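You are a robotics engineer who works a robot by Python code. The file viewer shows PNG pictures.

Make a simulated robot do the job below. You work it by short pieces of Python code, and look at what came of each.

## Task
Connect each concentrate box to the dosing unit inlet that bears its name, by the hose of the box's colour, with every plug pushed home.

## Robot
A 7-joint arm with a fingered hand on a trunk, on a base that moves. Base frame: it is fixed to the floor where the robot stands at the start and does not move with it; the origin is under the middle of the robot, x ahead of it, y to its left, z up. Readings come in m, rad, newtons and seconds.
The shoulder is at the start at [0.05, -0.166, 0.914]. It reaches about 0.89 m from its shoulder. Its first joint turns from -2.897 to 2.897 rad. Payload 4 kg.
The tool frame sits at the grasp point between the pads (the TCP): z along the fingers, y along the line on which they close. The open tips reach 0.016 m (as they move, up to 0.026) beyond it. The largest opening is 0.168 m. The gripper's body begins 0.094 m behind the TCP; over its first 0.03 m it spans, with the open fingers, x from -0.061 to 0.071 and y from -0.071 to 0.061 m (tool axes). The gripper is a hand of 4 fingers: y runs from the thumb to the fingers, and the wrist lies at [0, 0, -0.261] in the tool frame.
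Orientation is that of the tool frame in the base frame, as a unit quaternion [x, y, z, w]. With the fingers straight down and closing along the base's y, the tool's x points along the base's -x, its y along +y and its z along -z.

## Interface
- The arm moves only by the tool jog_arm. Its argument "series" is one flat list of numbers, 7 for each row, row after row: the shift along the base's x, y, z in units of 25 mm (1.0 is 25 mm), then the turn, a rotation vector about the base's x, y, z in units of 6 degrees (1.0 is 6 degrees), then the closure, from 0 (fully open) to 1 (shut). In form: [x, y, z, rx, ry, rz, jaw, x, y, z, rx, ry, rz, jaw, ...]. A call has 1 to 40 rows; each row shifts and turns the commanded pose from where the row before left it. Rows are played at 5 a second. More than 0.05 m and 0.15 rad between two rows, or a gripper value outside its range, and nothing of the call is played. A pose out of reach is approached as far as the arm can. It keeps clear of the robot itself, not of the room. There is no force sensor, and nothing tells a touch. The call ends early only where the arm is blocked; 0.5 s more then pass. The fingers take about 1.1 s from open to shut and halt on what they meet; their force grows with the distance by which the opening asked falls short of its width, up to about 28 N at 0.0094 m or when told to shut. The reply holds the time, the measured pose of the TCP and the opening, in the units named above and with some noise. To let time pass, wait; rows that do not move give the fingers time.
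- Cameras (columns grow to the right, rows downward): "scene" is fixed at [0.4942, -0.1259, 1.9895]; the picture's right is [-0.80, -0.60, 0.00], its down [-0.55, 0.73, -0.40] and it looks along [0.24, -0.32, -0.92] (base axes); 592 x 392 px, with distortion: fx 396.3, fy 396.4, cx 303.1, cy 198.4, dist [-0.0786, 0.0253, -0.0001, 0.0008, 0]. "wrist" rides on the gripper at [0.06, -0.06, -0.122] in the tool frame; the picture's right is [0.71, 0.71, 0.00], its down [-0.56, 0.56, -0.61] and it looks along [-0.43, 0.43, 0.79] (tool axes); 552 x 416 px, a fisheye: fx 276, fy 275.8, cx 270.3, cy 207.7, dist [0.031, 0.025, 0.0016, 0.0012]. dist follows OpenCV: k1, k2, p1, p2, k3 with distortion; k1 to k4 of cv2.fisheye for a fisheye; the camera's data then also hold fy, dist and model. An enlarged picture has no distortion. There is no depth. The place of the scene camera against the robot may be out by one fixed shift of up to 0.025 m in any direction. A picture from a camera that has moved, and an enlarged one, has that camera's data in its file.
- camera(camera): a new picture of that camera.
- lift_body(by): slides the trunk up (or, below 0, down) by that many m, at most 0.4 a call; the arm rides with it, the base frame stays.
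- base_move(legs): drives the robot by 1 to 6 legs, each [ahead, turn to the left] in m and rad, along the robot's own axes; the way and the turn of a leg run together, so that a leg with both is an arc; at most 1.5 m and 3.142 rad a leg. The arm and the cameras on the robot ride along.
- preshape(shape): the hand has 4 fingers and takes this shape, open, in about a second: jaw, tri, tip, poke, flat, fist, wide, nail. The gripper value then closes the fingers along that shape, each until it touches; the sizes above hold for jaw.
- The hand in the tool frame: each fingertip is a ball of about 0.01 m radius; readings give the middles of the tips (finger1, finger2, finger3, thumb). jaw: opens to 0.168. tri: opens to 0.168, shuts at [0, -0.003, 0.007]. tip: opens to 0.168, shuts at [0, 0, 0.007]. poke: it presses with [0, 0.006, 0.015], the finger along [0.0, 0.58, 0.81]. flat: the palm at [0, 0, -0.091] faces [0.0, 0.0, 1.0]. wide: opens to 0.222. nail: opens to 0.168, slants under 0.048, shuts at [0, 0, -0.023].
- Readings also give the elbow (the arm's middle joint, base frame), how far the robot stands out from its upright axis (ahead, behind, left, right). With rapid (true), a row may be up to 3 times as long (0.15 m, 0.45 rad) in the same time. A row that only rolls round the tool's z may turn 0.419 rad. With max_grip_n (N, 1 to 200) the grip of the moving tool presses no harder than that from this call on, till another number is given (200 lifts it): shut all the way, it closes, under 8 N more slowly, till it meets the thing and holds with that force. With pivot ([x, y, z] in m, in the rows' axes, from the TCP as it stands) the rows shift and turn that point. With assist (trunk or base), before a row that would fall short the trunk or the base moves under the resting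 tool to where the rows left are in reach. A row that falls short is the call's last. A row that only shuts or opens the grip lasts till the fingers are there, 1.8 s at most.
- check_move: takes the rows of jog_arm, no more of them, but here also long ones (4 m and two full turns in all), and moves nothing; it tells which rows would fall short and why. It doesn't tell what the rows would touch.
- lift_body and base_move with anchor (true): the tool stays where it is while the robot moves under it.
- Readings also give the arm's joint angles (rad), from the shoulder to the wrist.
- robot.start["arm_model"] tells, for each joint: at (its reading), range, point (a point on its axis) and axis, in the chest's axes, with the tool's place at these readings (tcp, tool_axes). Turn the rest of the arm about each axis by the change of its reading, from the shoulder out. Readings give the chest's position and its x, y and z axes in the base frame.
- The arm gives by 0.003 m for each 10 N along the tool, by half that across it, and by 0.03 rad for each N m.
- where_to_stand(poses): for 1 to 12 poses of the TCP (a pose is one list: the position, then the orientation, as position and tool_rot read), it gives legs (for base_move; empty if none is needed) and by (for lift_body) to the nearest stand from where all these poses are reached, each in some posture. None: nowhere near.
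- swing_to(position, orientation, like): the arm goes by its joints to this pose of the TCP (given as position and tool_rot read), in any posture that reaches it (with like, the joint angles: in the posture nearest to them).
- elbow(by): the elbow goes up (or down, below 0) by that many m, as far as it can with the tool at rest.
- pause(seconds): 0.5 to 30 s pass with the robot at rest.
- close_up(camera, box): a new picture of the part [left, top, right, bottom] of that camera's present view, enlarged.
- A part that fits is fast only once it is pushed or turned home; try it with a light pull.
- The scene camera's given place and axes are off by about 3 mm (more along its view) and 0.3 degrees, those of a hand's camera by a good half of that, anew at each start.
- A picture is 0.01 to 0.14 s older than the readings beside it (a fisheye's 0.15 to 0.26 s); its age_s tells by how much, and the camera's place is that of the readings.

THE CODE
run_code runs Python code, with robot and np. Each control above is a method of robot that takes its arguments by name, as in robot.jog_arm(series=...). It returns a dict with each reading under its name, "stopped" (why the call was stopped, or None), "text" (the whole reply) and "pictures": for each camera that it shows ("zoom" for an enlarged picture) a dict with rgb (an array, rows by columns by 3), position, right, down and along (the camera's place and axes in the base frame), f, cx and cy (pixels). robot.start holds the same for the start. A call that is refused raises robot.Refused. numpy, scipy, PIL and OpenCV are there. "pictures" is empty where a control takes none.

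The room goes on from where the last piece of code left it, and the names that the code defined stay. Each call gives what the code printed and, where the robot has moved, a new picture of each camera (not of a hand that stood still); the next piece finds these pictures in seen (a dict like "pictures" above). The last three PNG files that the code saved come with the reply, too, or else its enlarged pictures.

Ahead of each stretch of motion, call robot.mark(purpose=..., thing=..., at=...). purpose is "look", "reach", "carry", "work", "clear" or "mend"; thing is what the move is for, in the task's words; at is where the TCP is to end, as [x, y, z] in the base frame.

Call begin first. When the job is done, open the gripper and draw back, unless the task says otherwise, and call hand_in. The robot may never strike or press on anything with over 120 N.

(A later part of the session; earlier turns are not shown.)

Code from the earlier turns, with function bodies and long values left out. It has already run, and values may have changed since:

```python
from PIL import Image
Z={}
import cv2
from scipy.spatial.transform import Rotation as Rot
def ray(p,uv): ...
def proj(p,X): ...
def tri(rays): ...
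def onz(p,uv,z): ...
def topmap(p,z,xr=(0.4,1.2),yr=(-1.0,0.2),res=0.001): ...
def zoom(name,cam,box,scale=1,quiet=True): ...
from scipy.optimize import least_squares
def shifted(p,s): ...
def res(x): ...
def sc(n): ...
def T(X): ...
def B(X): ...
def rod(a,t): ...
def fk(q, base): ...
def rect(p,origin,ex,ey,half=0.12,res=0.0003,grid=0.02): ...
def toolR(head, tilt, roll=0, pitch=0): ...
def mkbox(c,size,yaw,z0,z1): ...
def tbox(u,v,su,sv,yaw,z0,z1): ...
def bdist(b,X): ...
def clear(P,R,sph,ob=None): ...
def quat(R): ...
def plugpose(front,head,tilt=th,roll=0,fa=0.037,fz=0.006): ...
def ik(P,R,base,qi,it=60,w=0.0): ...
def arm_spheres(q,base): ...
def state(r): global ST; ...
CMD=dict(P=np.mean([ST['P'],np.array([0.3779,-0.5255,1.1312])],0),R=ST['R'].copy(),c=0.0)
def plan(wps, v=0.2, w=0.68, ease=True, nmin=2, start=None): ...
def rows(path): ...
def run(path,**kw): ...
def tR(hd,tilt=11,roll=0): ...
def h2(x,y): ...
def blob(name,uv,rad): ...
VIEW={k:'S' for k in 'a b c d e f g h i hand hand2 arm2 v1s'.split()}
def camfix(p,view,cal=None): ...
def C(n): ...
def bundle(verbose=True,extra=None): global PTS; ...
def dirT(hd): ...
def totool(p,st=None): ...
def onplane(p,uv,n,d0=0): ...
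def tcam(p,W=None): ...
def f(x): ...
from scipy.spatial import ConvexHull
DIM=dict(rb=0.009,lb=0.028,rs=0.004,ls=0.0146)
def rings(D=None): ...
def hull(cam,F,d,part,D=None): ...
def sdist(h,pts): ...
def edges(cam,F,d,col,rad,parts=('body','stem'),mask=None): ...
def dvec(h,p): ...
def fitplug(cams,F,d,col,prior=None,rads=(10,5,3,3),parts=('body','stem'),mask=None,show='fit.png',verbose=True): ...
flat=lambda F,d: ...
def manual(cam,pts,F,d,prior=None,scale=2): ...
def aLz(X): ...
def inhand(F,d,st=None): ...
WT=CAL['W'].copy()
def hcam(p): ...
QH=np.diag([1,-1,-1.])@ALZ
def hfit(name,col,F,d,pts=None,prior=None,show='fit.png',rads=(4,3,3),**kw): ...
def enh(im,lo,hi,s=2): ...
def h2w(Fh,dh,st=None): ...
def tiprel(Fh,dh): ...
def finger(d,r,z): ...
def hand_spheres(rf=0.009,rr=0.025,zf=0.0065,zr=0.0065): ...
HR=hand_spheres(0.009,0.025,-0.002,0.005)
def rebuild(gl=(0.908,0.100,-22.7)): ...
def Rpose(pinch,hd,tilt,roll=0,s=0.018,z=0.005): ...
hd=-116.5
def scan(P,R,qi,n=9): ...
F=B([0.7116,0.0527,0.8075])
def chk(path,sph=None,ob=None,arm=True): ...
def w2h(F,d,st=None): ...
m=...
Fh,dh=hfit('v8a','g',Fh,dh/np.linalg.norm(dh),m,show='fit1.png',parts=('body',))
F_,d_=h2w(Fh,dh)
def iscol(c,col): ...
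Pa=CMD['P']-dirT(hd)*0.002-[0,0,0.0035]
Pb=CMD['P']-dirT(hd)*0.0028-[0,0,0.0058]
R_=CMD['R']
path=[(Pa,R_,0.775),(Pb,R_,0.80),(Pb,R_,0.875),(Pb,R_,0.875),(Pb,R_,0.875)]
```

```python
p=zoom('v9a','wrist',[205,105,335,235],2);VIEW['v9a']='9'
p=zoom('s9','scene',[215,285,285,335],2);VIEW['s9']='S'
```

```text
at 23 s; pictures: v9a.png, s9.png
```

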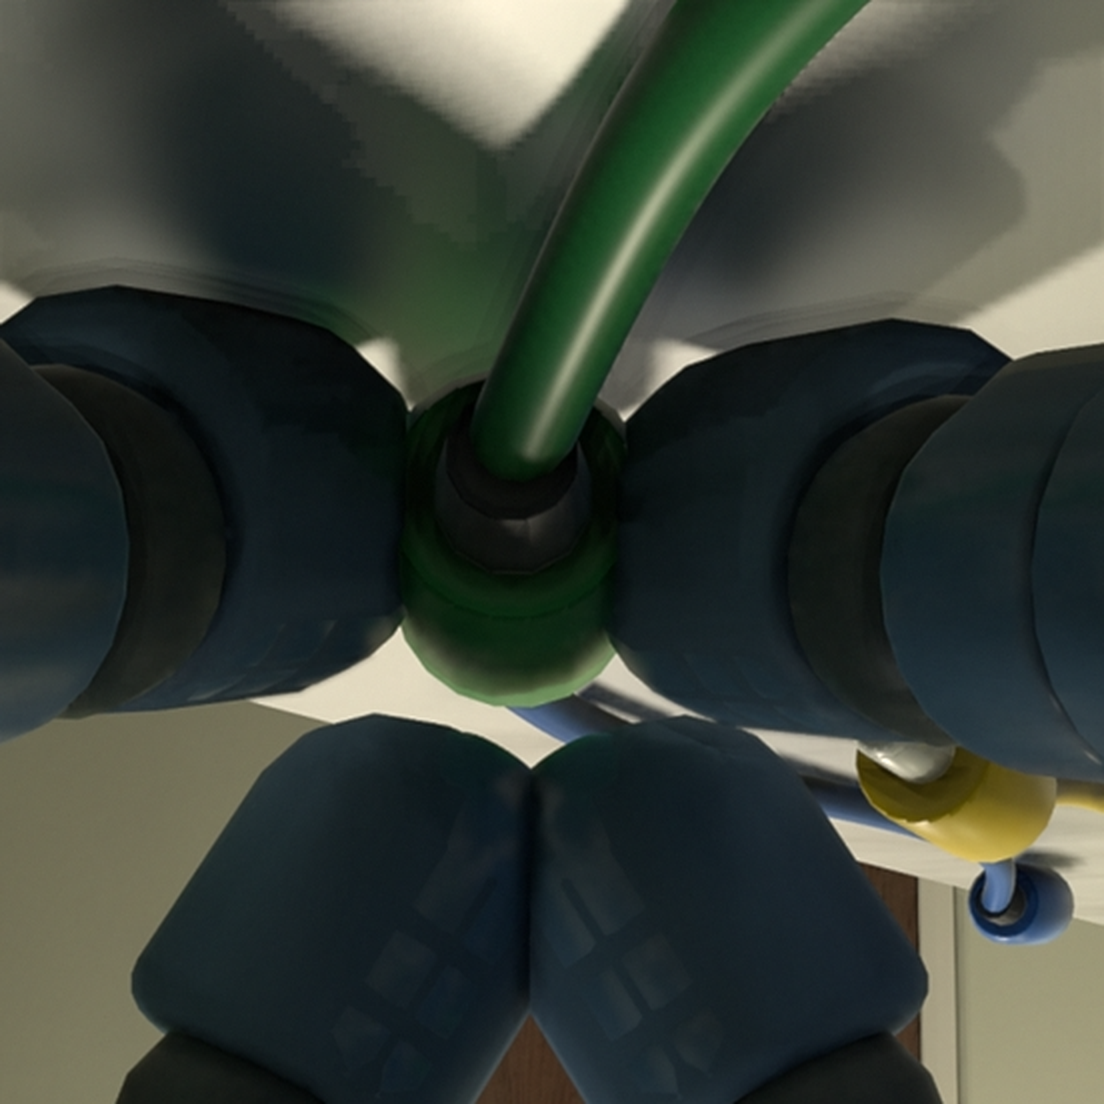

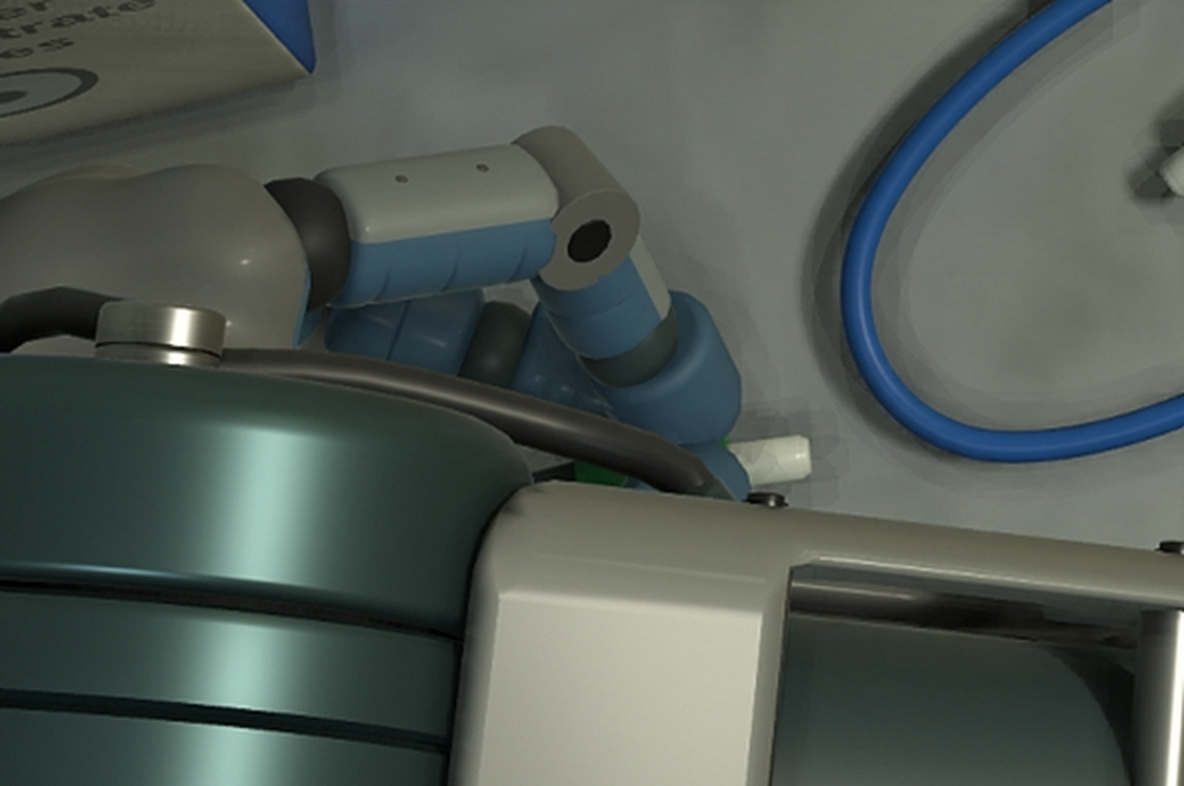

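```python
tw=ST['P']+ST['tips']@ST['R'].T;print(T(tw))
tip=onz(C('s9'),h2(810,456),0.810);print('stem tip',T(tip),'rear edge',T(onz(C('s9'),h2(575,475),0.815)))
print('ahead of pinch',(tip-(tw[0]+tw[3])/2)@dirT(hd)-0.0146, 'front tips ahead',((tw[1]+tw[2])/2-(tw[0]+tw[3])/2)@dirT(hd))
print(proj(C('s9'),tw)*2)
m=dict(body=[(410,410),(440,390),(470,380),(600,400),(622,420),(405,630),(440,675),(510,706),(570,693),(610,648)],boot=[(437,500),(590,495),(513,573),(460,550),(570,545),(447,455),(578,450)])
Fh,dh=manual(hcam(Z['v9a']),m,Fh,dh,lambda F_,d_:[(d_[2]-dh[2])/0.08]);print(Fh,np.degrees(np.arcsin(dh[2])),np.degrees(np.arctan2(dh[1],dh[0])));tiprel(Fh,dh)
```

```text
[[0.7353 0.0649 0.8144]
 [0.7235 0.0565 0.832 ]
 [0.7103 0.0641 0.8336]
 [0.7076 0.0792 0.8123]]
stem tip [0.7043 0.0409 0.81  ] rear edge [0.7257 0.0785 0.815 ]
ahead of pinch 0.020905191760612576 front tips ahead 0.01253530118963506
[[609.5462 387.9466]
 [670.7568 401.4413]
 [673.2838 486.191 ]
 [624.7905 561.4   ]]
manual [ 0.0006 -0.0008 -0.0232] 16.7 -48.5 [ 1.1 -0.3 -2.  -0.5 -0.  -0.9 -1.4  1.   1.2 -2.4  1.5  1.8  0.2  0.1 -0.4  1.7  2.   0.2]
[ 0.0003 -0.0009 -0.0232] -48.54928153538715 -1.3937982474131958
along -24.2 perp [ 1.6 15.1  1.1]
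along -11.9 perp [15.1  8.5 13.1]
along -12.5 perp [16.1 -6.8 14.3]
along -24.0 perp [ -0.3 -16.1   0.1]
at 23 s; pictures: none, as the robot has not moved
```

```python
GRIP=dict(F=QH.T@np.array([-0.001,-0.0009,-0.0222]),d=QH.T@dvec(np.radians(-1),np.radians(-48.5)))
def Fpose(front,hd,tilt=48.5,roll=0):
    R=tR(hd,tilt,roll);return front-R@GRIP['F'],R
c=CMD['c']
F0=CMD['P']+CMD['R']@GRIP['F'];print(T(F0))
wp=[(CMD['P']+[0,0,0.02]+dirT(-100)*0.008,CMD['R'],c),
    (*Fpose(B([0.735,-0.015,0.865]),-80),c),(*Fpose(B([0.80,-0.05,0.87]),-40),c),(*Fpose(B([0.91,-0.052,0.865]),-10),c),(*Fpose(B([1.091-0.06,-0.0458,0.846]),0),c)]
path=plan(wp,v=0.14,w=0.6);chk(path,HR)
```

```text
[0.7108 0.0532 0.8122]
24 rows; hand {'floor': 0.0465, 'glass': 0.0152, 'tray': 0.0178, 'table': 0.0115} arm {'glass': 0.0222} [ 1.03 -1.19  0.68  2.01  0.12 -0.39 -0.64]
every row is in reach
at 23 s; pictures: scene, wrist
```

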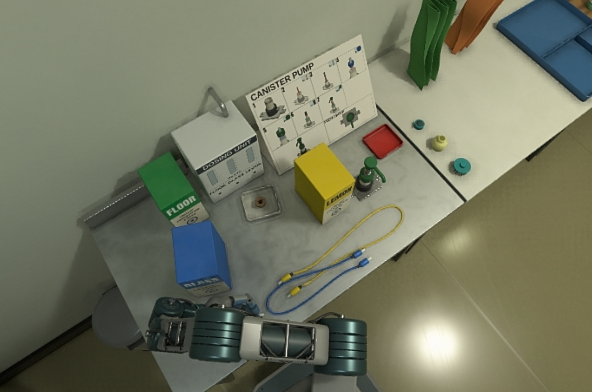

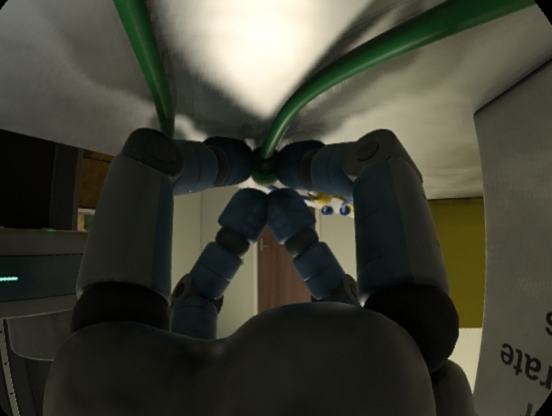

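```python
robot.mark(purpose='carry',thing='green hose plug',at=path[-1][0].tolist())
r=run(path[:13]);rest=wp[3:]
p=zoom('v10a','wrist',[205,105,335,235],2);VIEW['v10a']='10'
```

```text
t 26.0 stopped None | TCP(table) [ 0.7802 -0.0384  0.8856] err mm [ 0.0854 -1.6402  0.2068] rot err deg [-0.2   0.19 -0.12]
 gap 0.0302 tips [[0.0188, -0.0003, 0.0042], [0.0005, 0.009, -0.0002], [-0.0093, 0.0002, -0.0003], [-0.0009, -0.0226, 0.0049]] q [ 0.997 -2.077  0.508  2.445  0.866  0.34   0.829] base [0.3278, -0.0514, -0.318, 1.096]
at 26 s; pictures: scene, wrist, v10a.png
```

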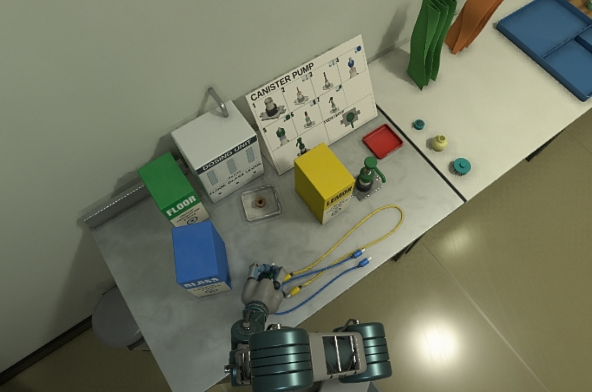

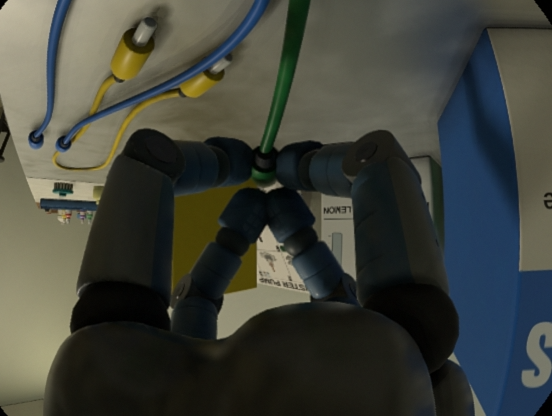

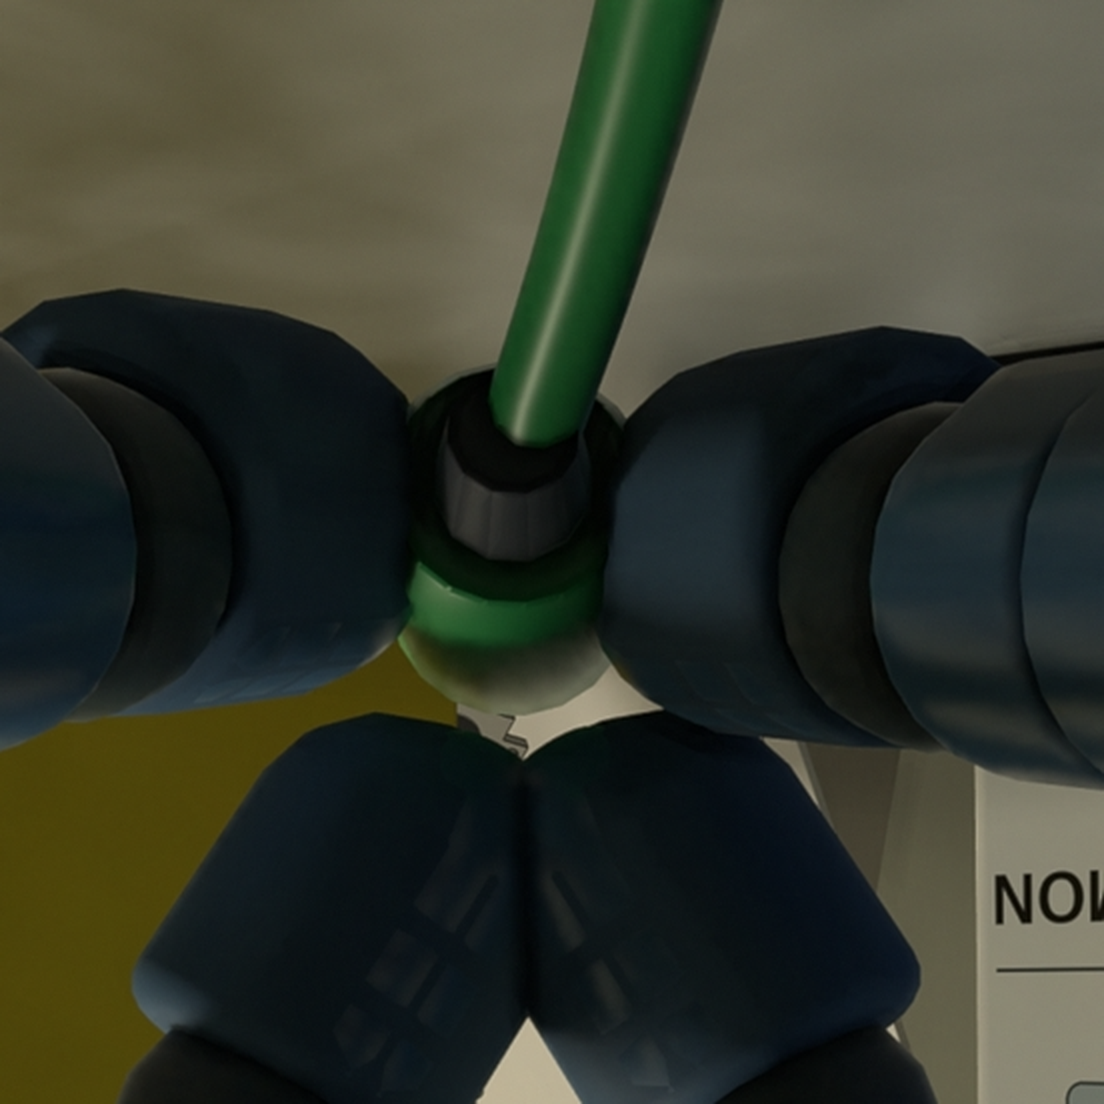

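```python
p=zoom('s10','scene',[240,250,300,295],2);VIEW['s10']='S'
tw=ST['P']+ST['tips']@ST['R'].T;print(T(tw));print(proj(C('s10'),tw)*2,proj(C('s10'),ST['P']+ST['R']@(GRIP['F']+GRIP['d']*0.0146))*2)
a=enh(Z['v9a']['rgb'][150:400,150:370],0,90,3);b=enh(Z['v10a']['rgb'][150:400,150:370],0,90,3)
Image.fromarray(np.hstack([a,b])).save('x1.png')
```

```text
[[ 0.7852 -0.025   0.8726]
 [ 0.7876 -0.0363  0.8902]
 [ 0.7787 -0.0459  0.8909]
 [ 0.7639 -0.0458  0.8709]]
[[524.122  412.1046]
 [564.9001 335.3098]
 [645.0465 345.1016]
 [702.6436 448.0869]] [[653.2289 214.3229]]
at 29 s; pictures: s10.png, x1.png
```

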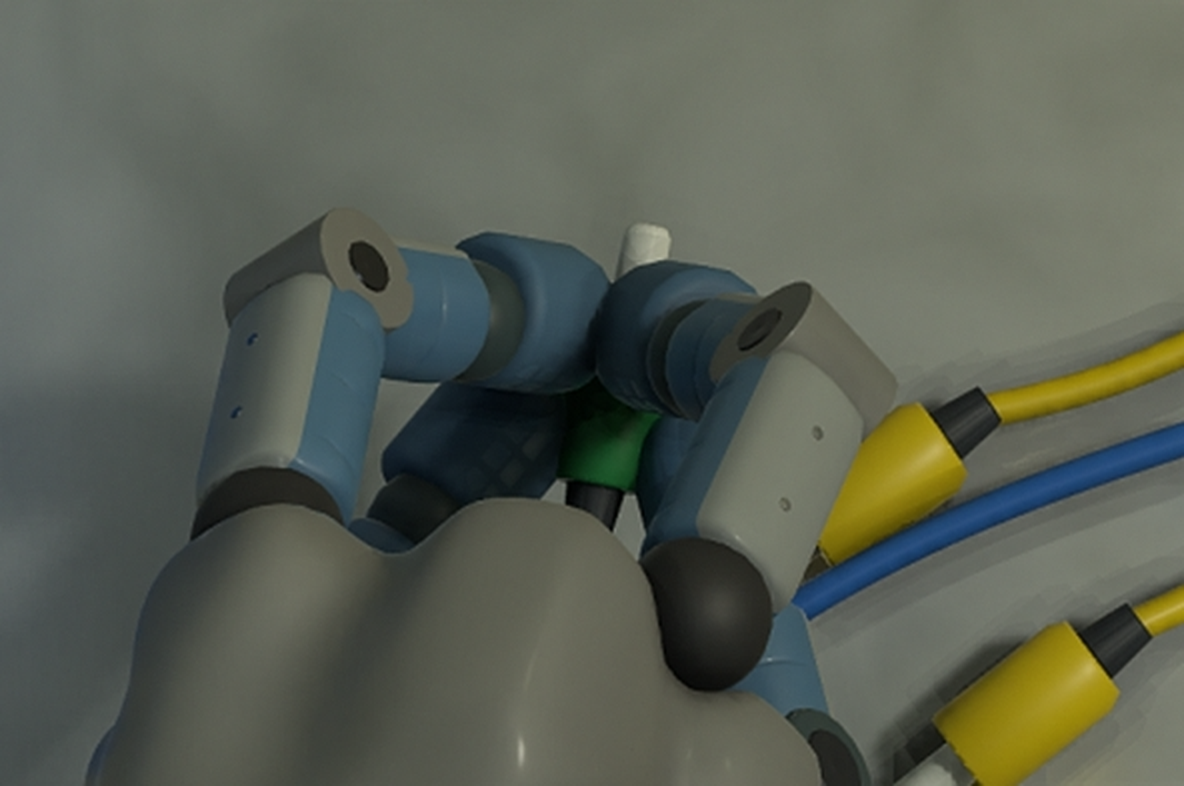

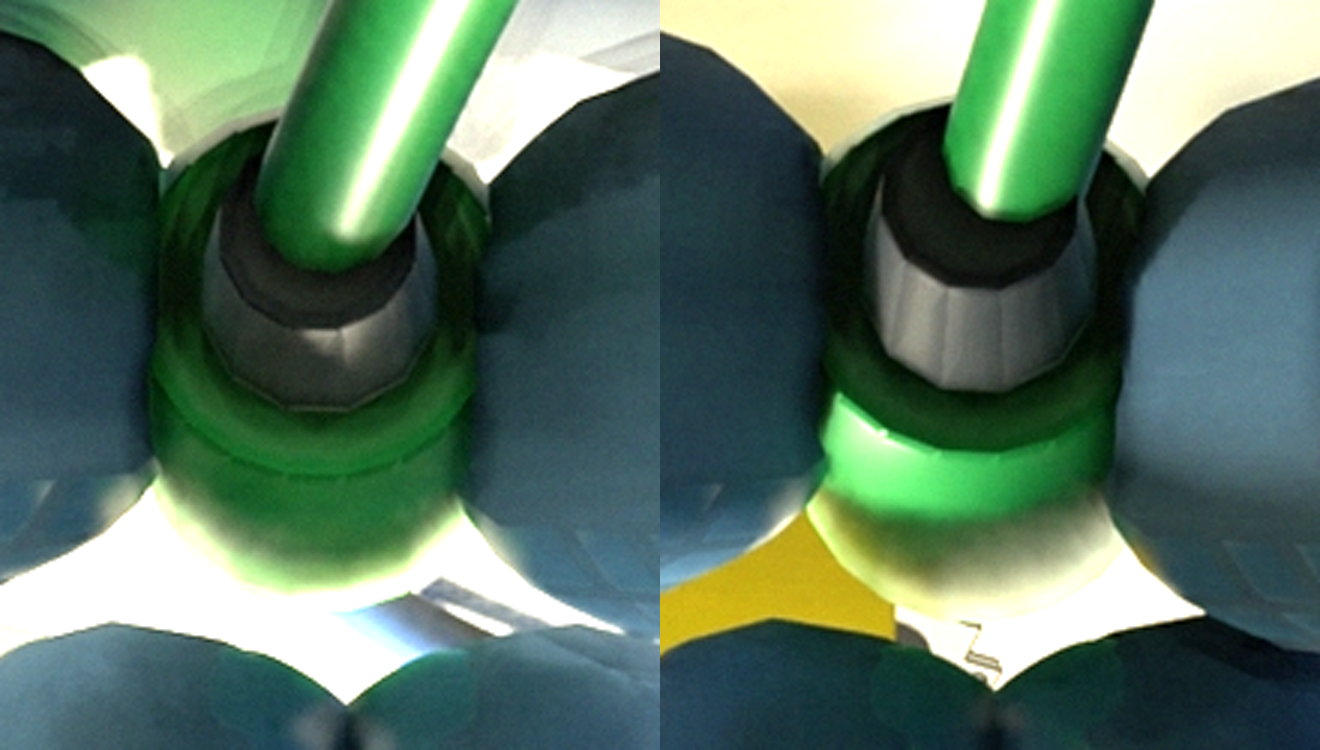

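```python
GRIP=dict(F=QH.T@np.array([0.0,-0.0012,-0.0205]),d=QH.T@dvec(np.radians(-1),np.radians(-45)))
wp=[(*Fpose(B([0.91,-0.054,0.865]),-10,47),c),(*Fpose(B([1.091-0.06,-0.0458,0.846]),0,46),c)]
path=plan(wp,v=0.14,w=0.6);chk(path,HR)
r=run(path)
```

```text
12 rows; hand {'floor': 0.0435, 'glass': 0.0138, 'tray': 0.0177, 'table': 0.0351} arm {'glass': 0.0552} [ 1.01 -1.16  0.67  1.99  0.11 -0.32 -0.65]
every row is in reach

t 32.6 stopped None | TCP(table) [ 1.016  -0.0462  0.8606] err mm [-0.2223 -1.5948  0.3595] rot err deg [-0.2   0.12  0.33]
 gap 0.0308 tips [[0.0188, -0.0003, 0.0042], [-0.0005, 0.0087, -0.0007], [-0.0088, -0.0002, -0.0014], [0.0, -0.0225, 0.0032]] q [ 1.145 -1.312  0.724  1.88   0.124 -0.251 -0.642] base [0.3278, -0.0514, -0.318, 1.0965]
at 33 s; pictures: scene, wrist
```

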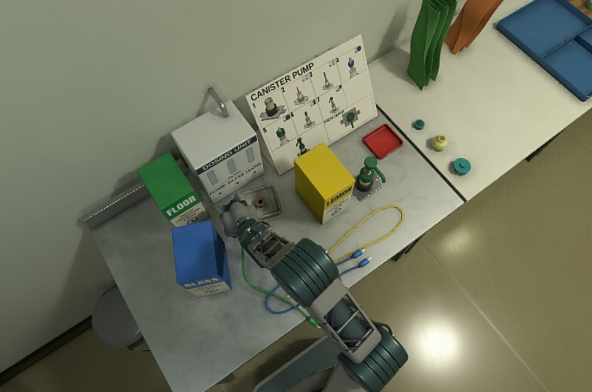

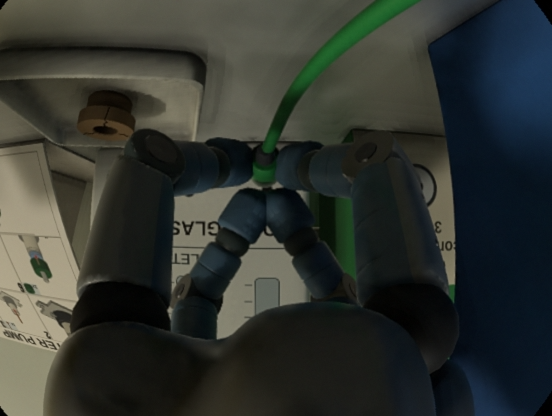

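```python
p=zoom('v11a','wrist',[205,115,335,245],2);VIEW['v11a']='11'
p=zoom('s11','scene',[200,170,270,225],2);VIEW['s11']='S'
p=zoom('v11b','wrist',[150,150,350,300],2);VIEW['v11b']='11'
```

```text
at 33 s; pictures: v11a.png, s11.png, v11b.png
```

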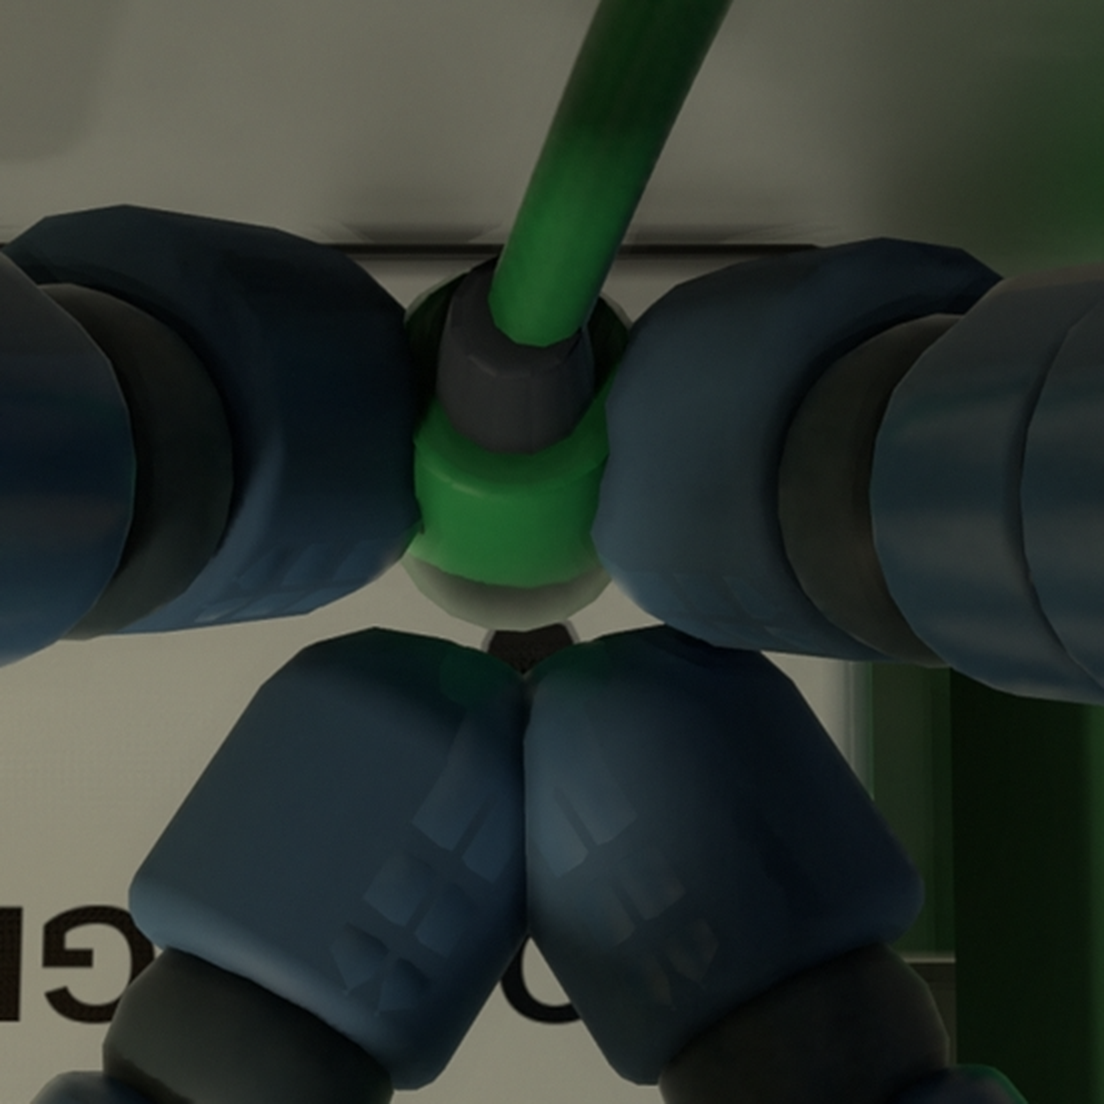

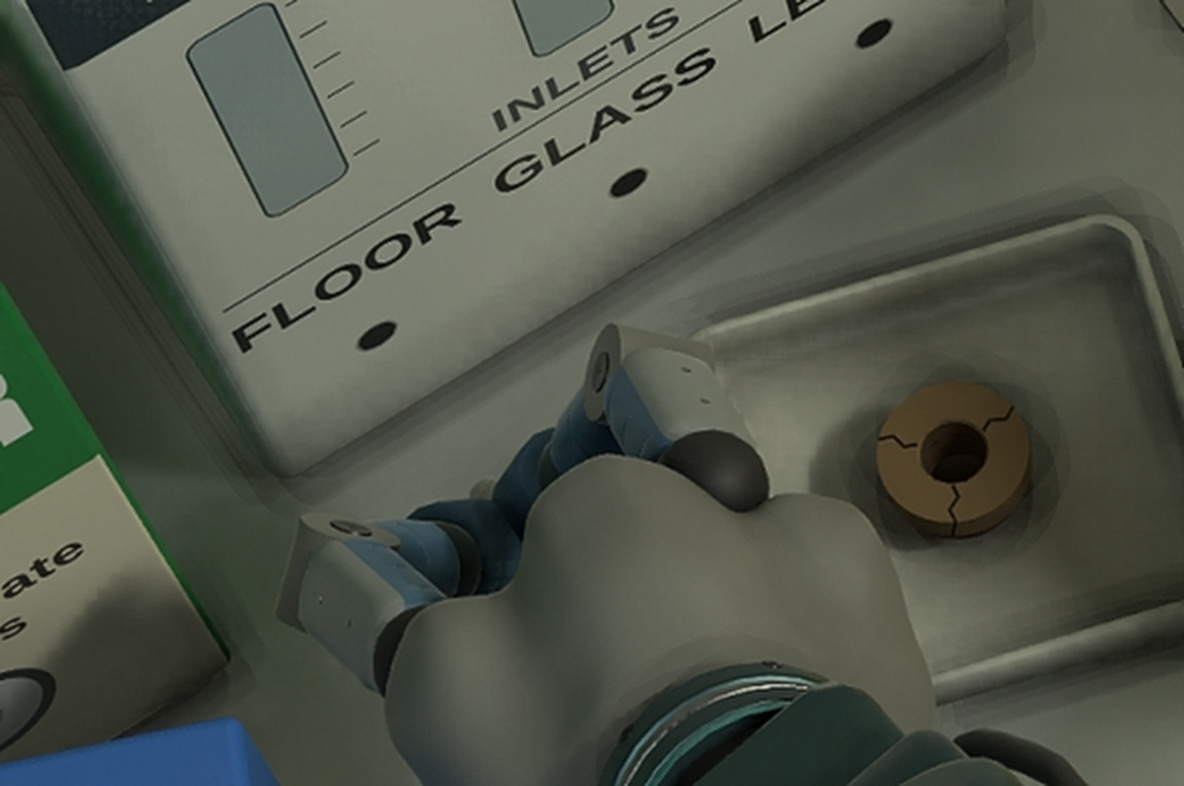

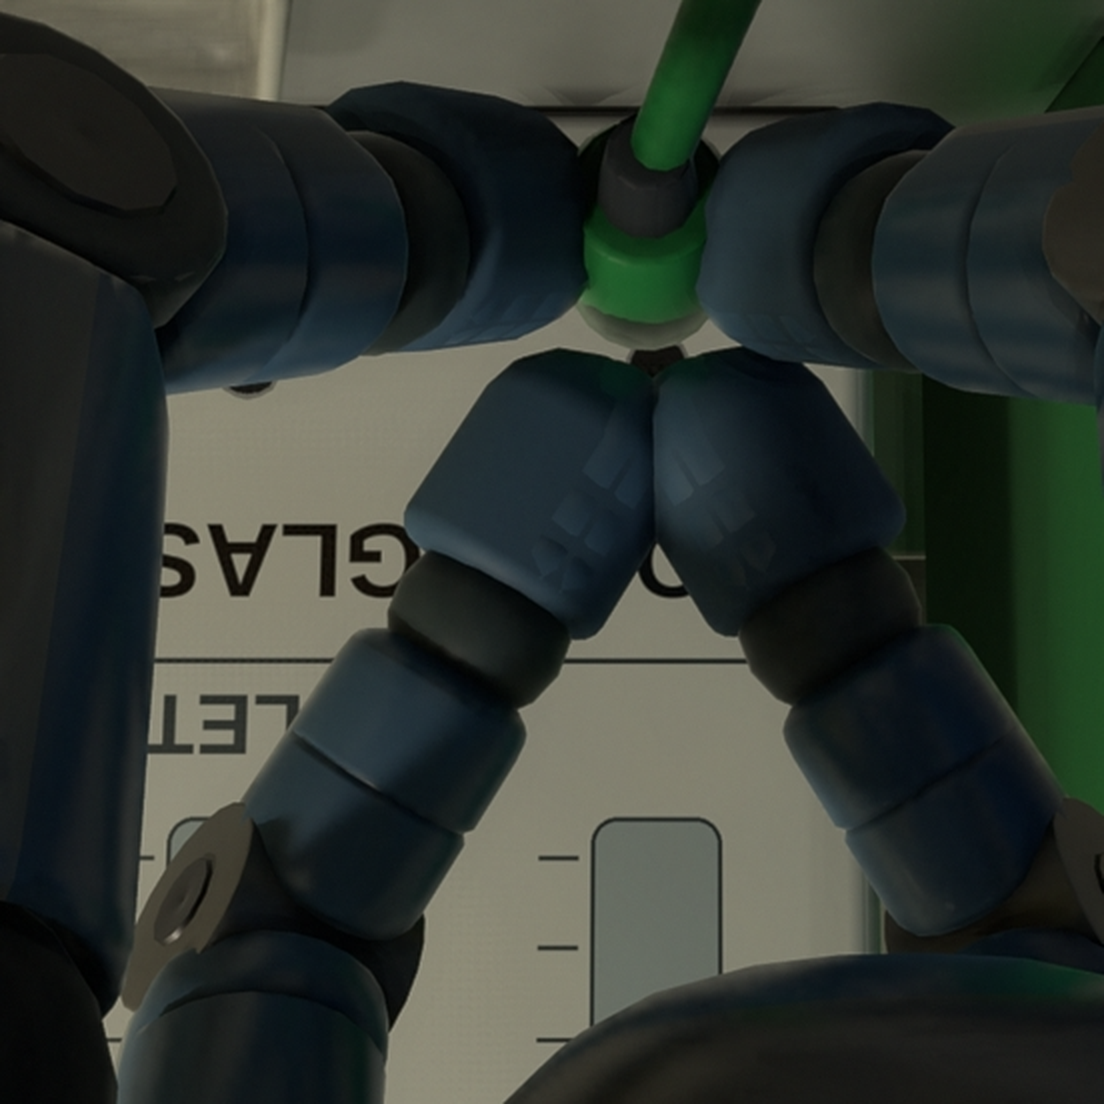

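```python
p=zoom('v11c','wrist',[230,132,300,202],1);VIEW['v11c']='11'
Image.fromarray(enh((255*(p['rgb']/255.)**0.6),20,190,2)).save('v11c.png')
p=zoom('s11b','scene',[230,240,350,340],2);VIEW['s11b']='S'
```

```text
at 33 s; pictures: v11c.png, s11b.png
```

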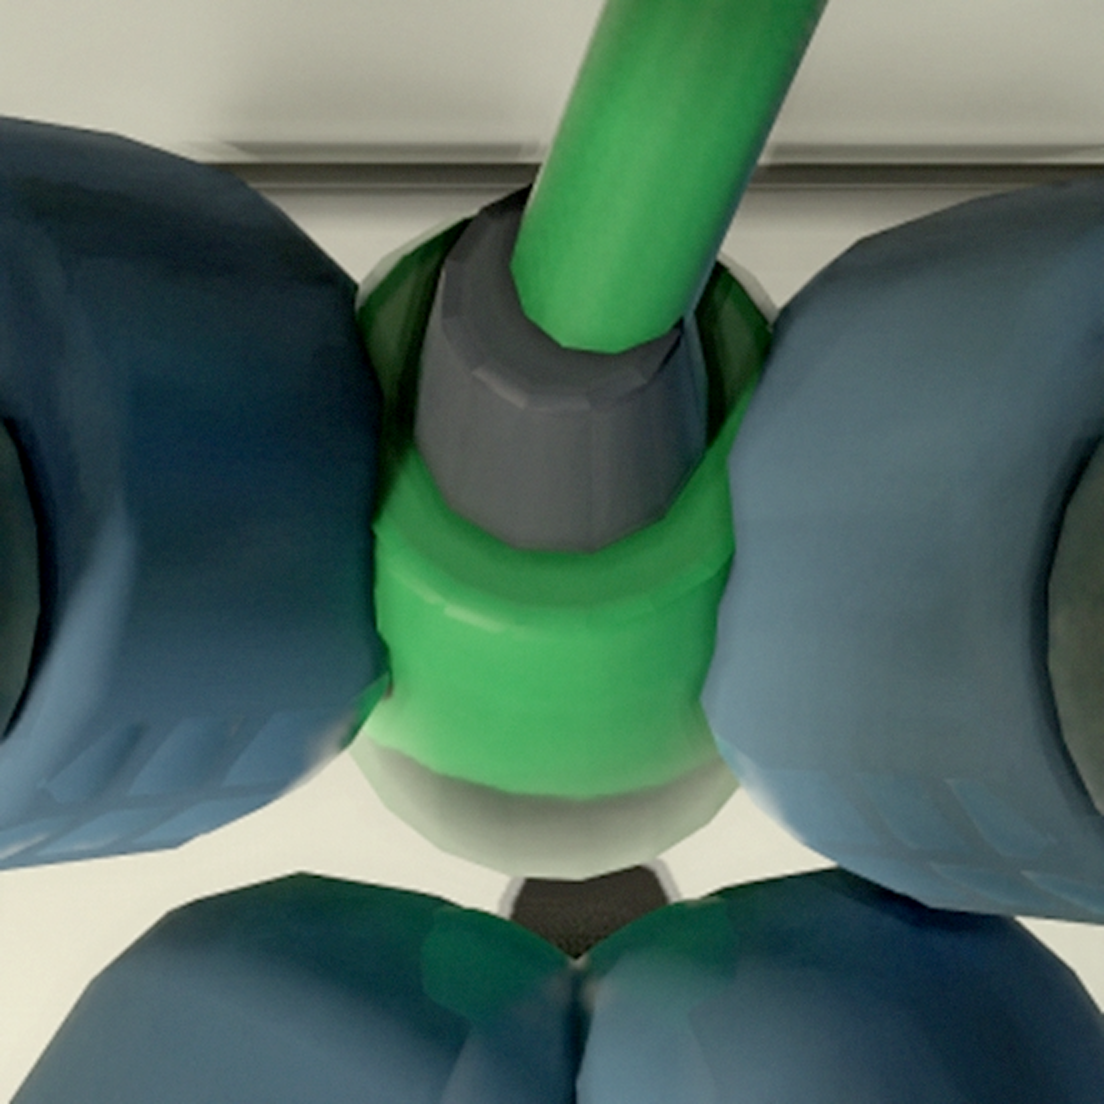

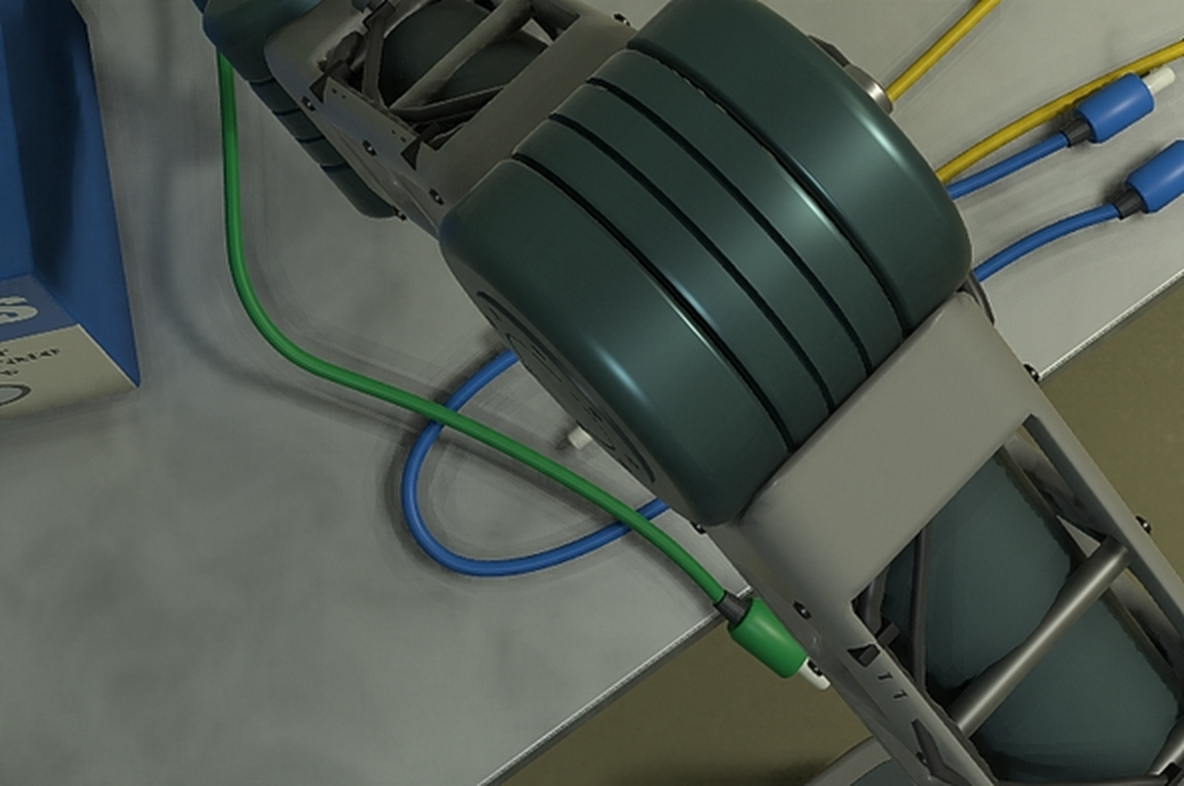

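```python
DIM['ls']=0.014
def rings(D=None):
    D=D or DIM
    return dict(body=[(0,0.0084),(-0.0006,0.009),(-0.025,0.009),(-0.028,0.0072)],stem=[(0,0.004),(0.013,0.004),(0.014,0.0032)],boot=[(-0.028,0.0049),(-0.0376,0.0038)])
CIRC=dict(bend=(-0.0376,0.0038),bbase=(-0.028,0.0049),rear=(-0.028,0.0072),cham=(-0.025,0.009))
A2=np.linspace(0,2*np.pi,240)
def circ(cam,F,d,k):
    a,r=CIRC[k];e1=np.cross(d,[0.01,0.02,1]);e1/=np.linalg.norm(e1);e2=np.cross(d,e1)
    return proj(cam,F+d*a+r*(np.cos(A2)[:,None]*e1+np.sin(A2)[:,None]*e2))
def fit2(name,pts,F,d,extra=None,show='fit.png',gam=0.6):
    cam=hcam(Z[name]);x=np.r_[F,np.arctan2(d[1],d[0]),np.arcsin(d[2])]
    Pm={k:(np.array(v,float)+0.5)/2-0.5 for k,v in pts.items()}
    def f(x):
        F,d=x[:3],dvec(*x[3:]);r=[]
        for k,e in Pm.items():
            r.append(sdist(ConvexHull(circ(cam,F,d,k)) if k in CIRC else hull(cam,F,d,k)[0],e)/1.5)
        if extra: r.append(np.array(extra(F,d)))
        return np.concatenate(r)
    o=least_squares(f,x,x_scale=[1e-3]*3+[0.03]*2,loss='soft_l1');x=o.x;F,d=x[:3],dvec(*x[3:])
    print('front',(F*1e3).round(1),'tip',((F+d*0.014)*1e3).round(1),'yaw',np.degrees(x[3]).round(1),'pitch',np.degrees(x[4]).round(1),'res',o.fun.round(1))
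    im=enh(255*(cam['rgb']/255.)**gam,20,200,2)
    for uv in [circ(cam,F,d,k) for k in CIRC]+[(lambda h,uv:uv[h.vertices])(*hull(cam,F,d,k)) for k in('body','stem')]:
        cv2.polylines(im,[np.round((uv*2+0.5)*16).astype(np.int32)],True,(255,0,0),1,cv2.LINE_AA,4)
    if show: Image.fromarray(im).save(show)
    return F,d
def scene_tip(name,uv,st=None):
    st=st or ST;o,dd=ray(C(name),uv);o=QH@st['R'].T@(o-st['P']);dd=QH@st['R'].T@dd
    return o,dd
m=dict(body=[(358,292),(385,258),(465,218),(722,255),(770,312),(352,750),(385,810),(465,865),(560,881),(630,868),(700,830),(738,785)],
       bend=[(445,270),(443,318),(470,372),(530,408),(600,406),(660,370),(472,217),(528,186)],
       bbase=[(416,430),(440,497),(510,549),(590,553),(660,520),(705,450)],cham=[(400,575),(445,615),(520,637),(600,636),(680,608)])
Fh,dh=fit2('v11c',m,np.array([0,-0.001,-0.02]),dvec(0,-0.75));tiprel(Fh,dh)
o,dd=scene_tip('s11',h2(481,485));t=Fh+dh*0.014;print('scene ray vs tip',(np.eye(3)-np.outer(dd,dd))@(o-t)*1e3)
hw=hcam(Z['v11c']);print('hole pred',proj(hw,w2h(PTS['iF'],dh)[0])*2)
```

```text
front [  2.   -1.2 -23.2] tip [ 12.5  -1.5 -32.4] yaw -1.9 pitch -40.9 res [ -0.5   1.3  -0.2   0.8  -1.   -0.9   0.9   0.7   0.1  -0.    0.3  -0.5   0.1   0.3   0.5   0.6   0.4   1.5   1.3   1.1   0.1   1.8   2.9   2.5
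   2.5   2.3 -16.4 -15.3 -17.2 -17.5 -16.3]
along -24.5 perp [ 3.  13.7  3. ]
along -12.4 perp [13.9  6.7 15.8]
along -12.9 perp [13.8 -5.5 16.2]
along -26.2 perp [  1.9 -15.4   2.8]
scene ray vs tip [-3.3674  1.3778  1.1964]
hole pred [[595.1184 850.8416]]
at 33 s; pictures: fit.png
```

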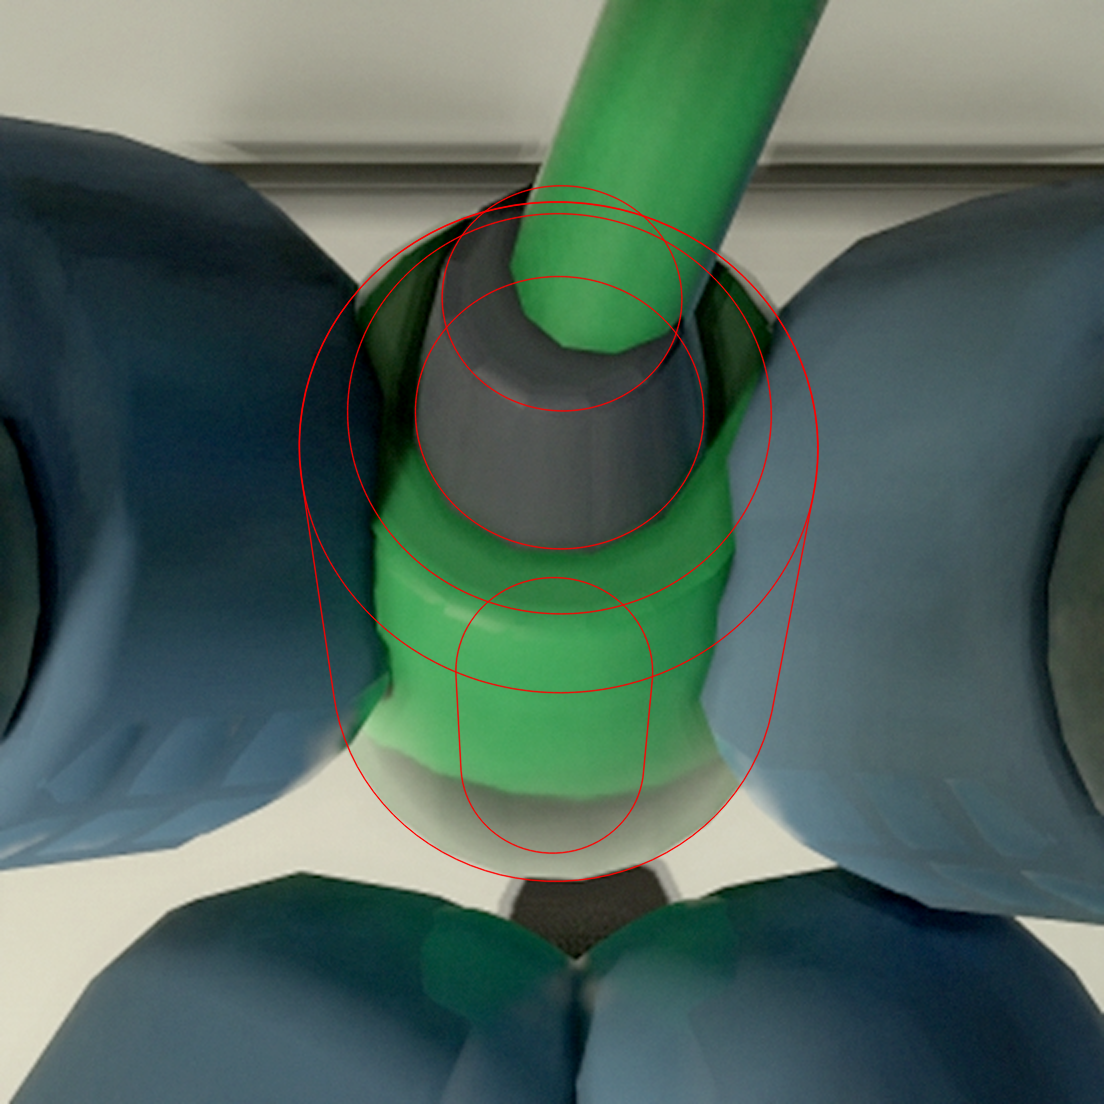

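```python
def wcam(name,st):
    c=tcam(Z[name],WT);c['position']=st['P']+st['R']@c['position']
    for k in('right','down','along'):c[k]=st['R']@c[k]
    return c
STS={'11':ST}
del m['cham']
oS,dS=scene_tip('s11',h2(481,487))
Fh,dh=fit2('v11c',m,Fh,dh,extra=lambda F,d:[((np.eye(3)-np.outer(dS,dS))@(oS-F-d*0.014))[0]/0.0003],show=None);tiprel(Fh,dh)
UH=B([1,0,0]);hole=onplane(wcam('v11c',ST),h2(590,921),UH,1.0906);print('hole',T(hole),'tip',T(h2w(Fh+dh*0.014,dh)[0]),T(h2w(Fh,dh)[1]))
def setgrip(Fh,dh): GRIP.update(F=QH.T@Fh,d=QH.T@dh,Fh=Fh,dh=dh)
setgrip(Fh,dh)
def Tpose(tip,hd,pitch=0,roll=0):
    # hand pose that puts the stem tip at 'tip' with the plug along heading hd (table deg), nose up by pitch
    dh=GRIP['dh'];R=tR(hd,-np.degrees(np.arcsin(dh[2])),roll);want=dirT(hd)*np.cos(np.radians(pitch))+np.array([0,0,np.sin(np.radians(pitch))])
    cur=R@GRIP['d'];ax=np.cross(cur,want);R=Rot.from_rotvec(ax/max(np.linalg.norm(ax),1e-9)*np.arcsin(np.linalg.norm(ax))).as_matrix()@R
    return tip-R@(GRIP['F']+GRIP['d']*0.014),R
def corr(P,R,st=None):
    # command that should bring the measured pose to (P,R), given the present offset
    st=st or ST;return P-(st['P']-CMD['P']),(CMD['R']@st['R'].T)@R
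P,R=corr(*Tpose(hole-UH*0.004,0,2.5))
path=plan([(P,R,c)],v=0.06);chk(path,HR)
robot.mark(purpose='carry',thing='green hose plug',at=P.tolist())
r=run(path);STS['12']=ST
```

```text
front [  0.5  -1.2 -21. ] tip [ 11.   -1.5 -30.3] yaw -2.1 pitch -41.5 res [-1.9 -0.1 -1.8 -1.  -2.7 -2.   0.1  0.  -0.5 -0.6 -0.2 -1.1 -0.  -0.1 -0.4 -0.9 -1.4 -0.3  1.3  1.  -0.5  0.8  1.6  1.   0.9  0.9 -5.7]
along -22.0 perp [ 2.4 13.6  2.2]
along -10.1 perp [13.5  6.7 15. ]
along -10.6 perp [13.4 -5.5 15.4]
along -23.7 perp [  1.3 -15.4   2.1]
hole [ 1.0906 -0.0461  0.8464] tip [ 1.0455 -0.0476  0.8474] [ 0.9969 -0.0211  0.0755]
6 rows; hand {'floor': 0.0163, 'glass': 0.0128, 'dos': 0.0199, 'tray': 0.0182, 'table': 0.0351} arm {'glass': 0.044} [ 1.07 -1.19  0.79  1.71  0.07 -0.13 -0.7 ]
every row is in reach

t 34.2 stopped None | TCP(table) [ 1.056  -0.0451  0.8592] err mm [-1.8317 -1.3783 -0.9438] rot err deg [-0.25 -0.22 -0.15]
 gap 0.0308 tips [[0.0188, -0.0003, 0.0042], [-0.0005, 0.0087, -0.0007], [-0.0088, -0.0002, -0.0014], [0.0, -0.0225, 0.0032]] q [ 1.063 -1.187  0.791  1.716  0.073 -0.134 -0.702] base [0.3278, -0.0514, -0.318, 1.0951]
at 34 s; pictures: scene, wrist
```

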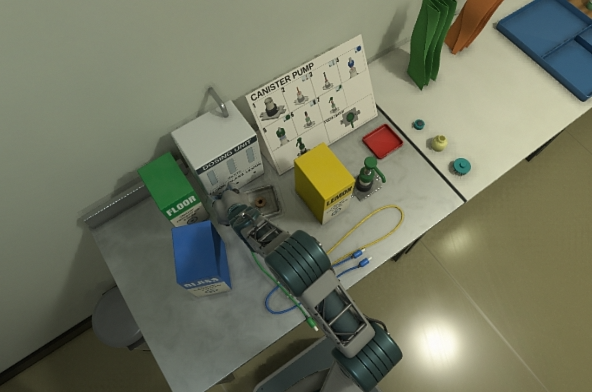

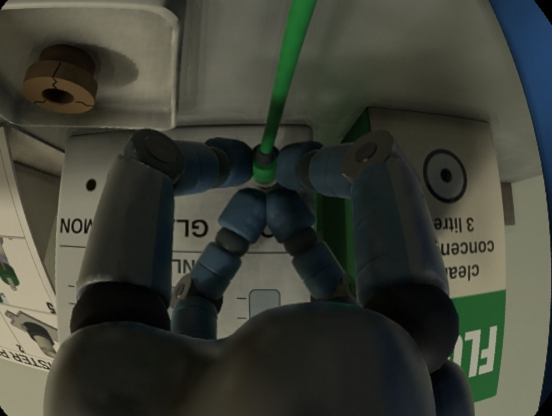

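```python
def zg(name,view,box,gam=0.6):
    p=zoom(name,'wrist',box,1);VIEW[name]=view
    Image.fromarray(enh((255*(p['rgb']/255.)**gam),20,200,2)).save(name+'.png');return p
zg('v12b','12',[150,150,350,300]);zg('v12c','12',[230,132,300,202])
p=zoom('s12','scene',[200,170,270,225],2);VIEW['s12']='S'
```

```text
at 39 s; pictures: v12b.png, v12c.png, s12.png
```

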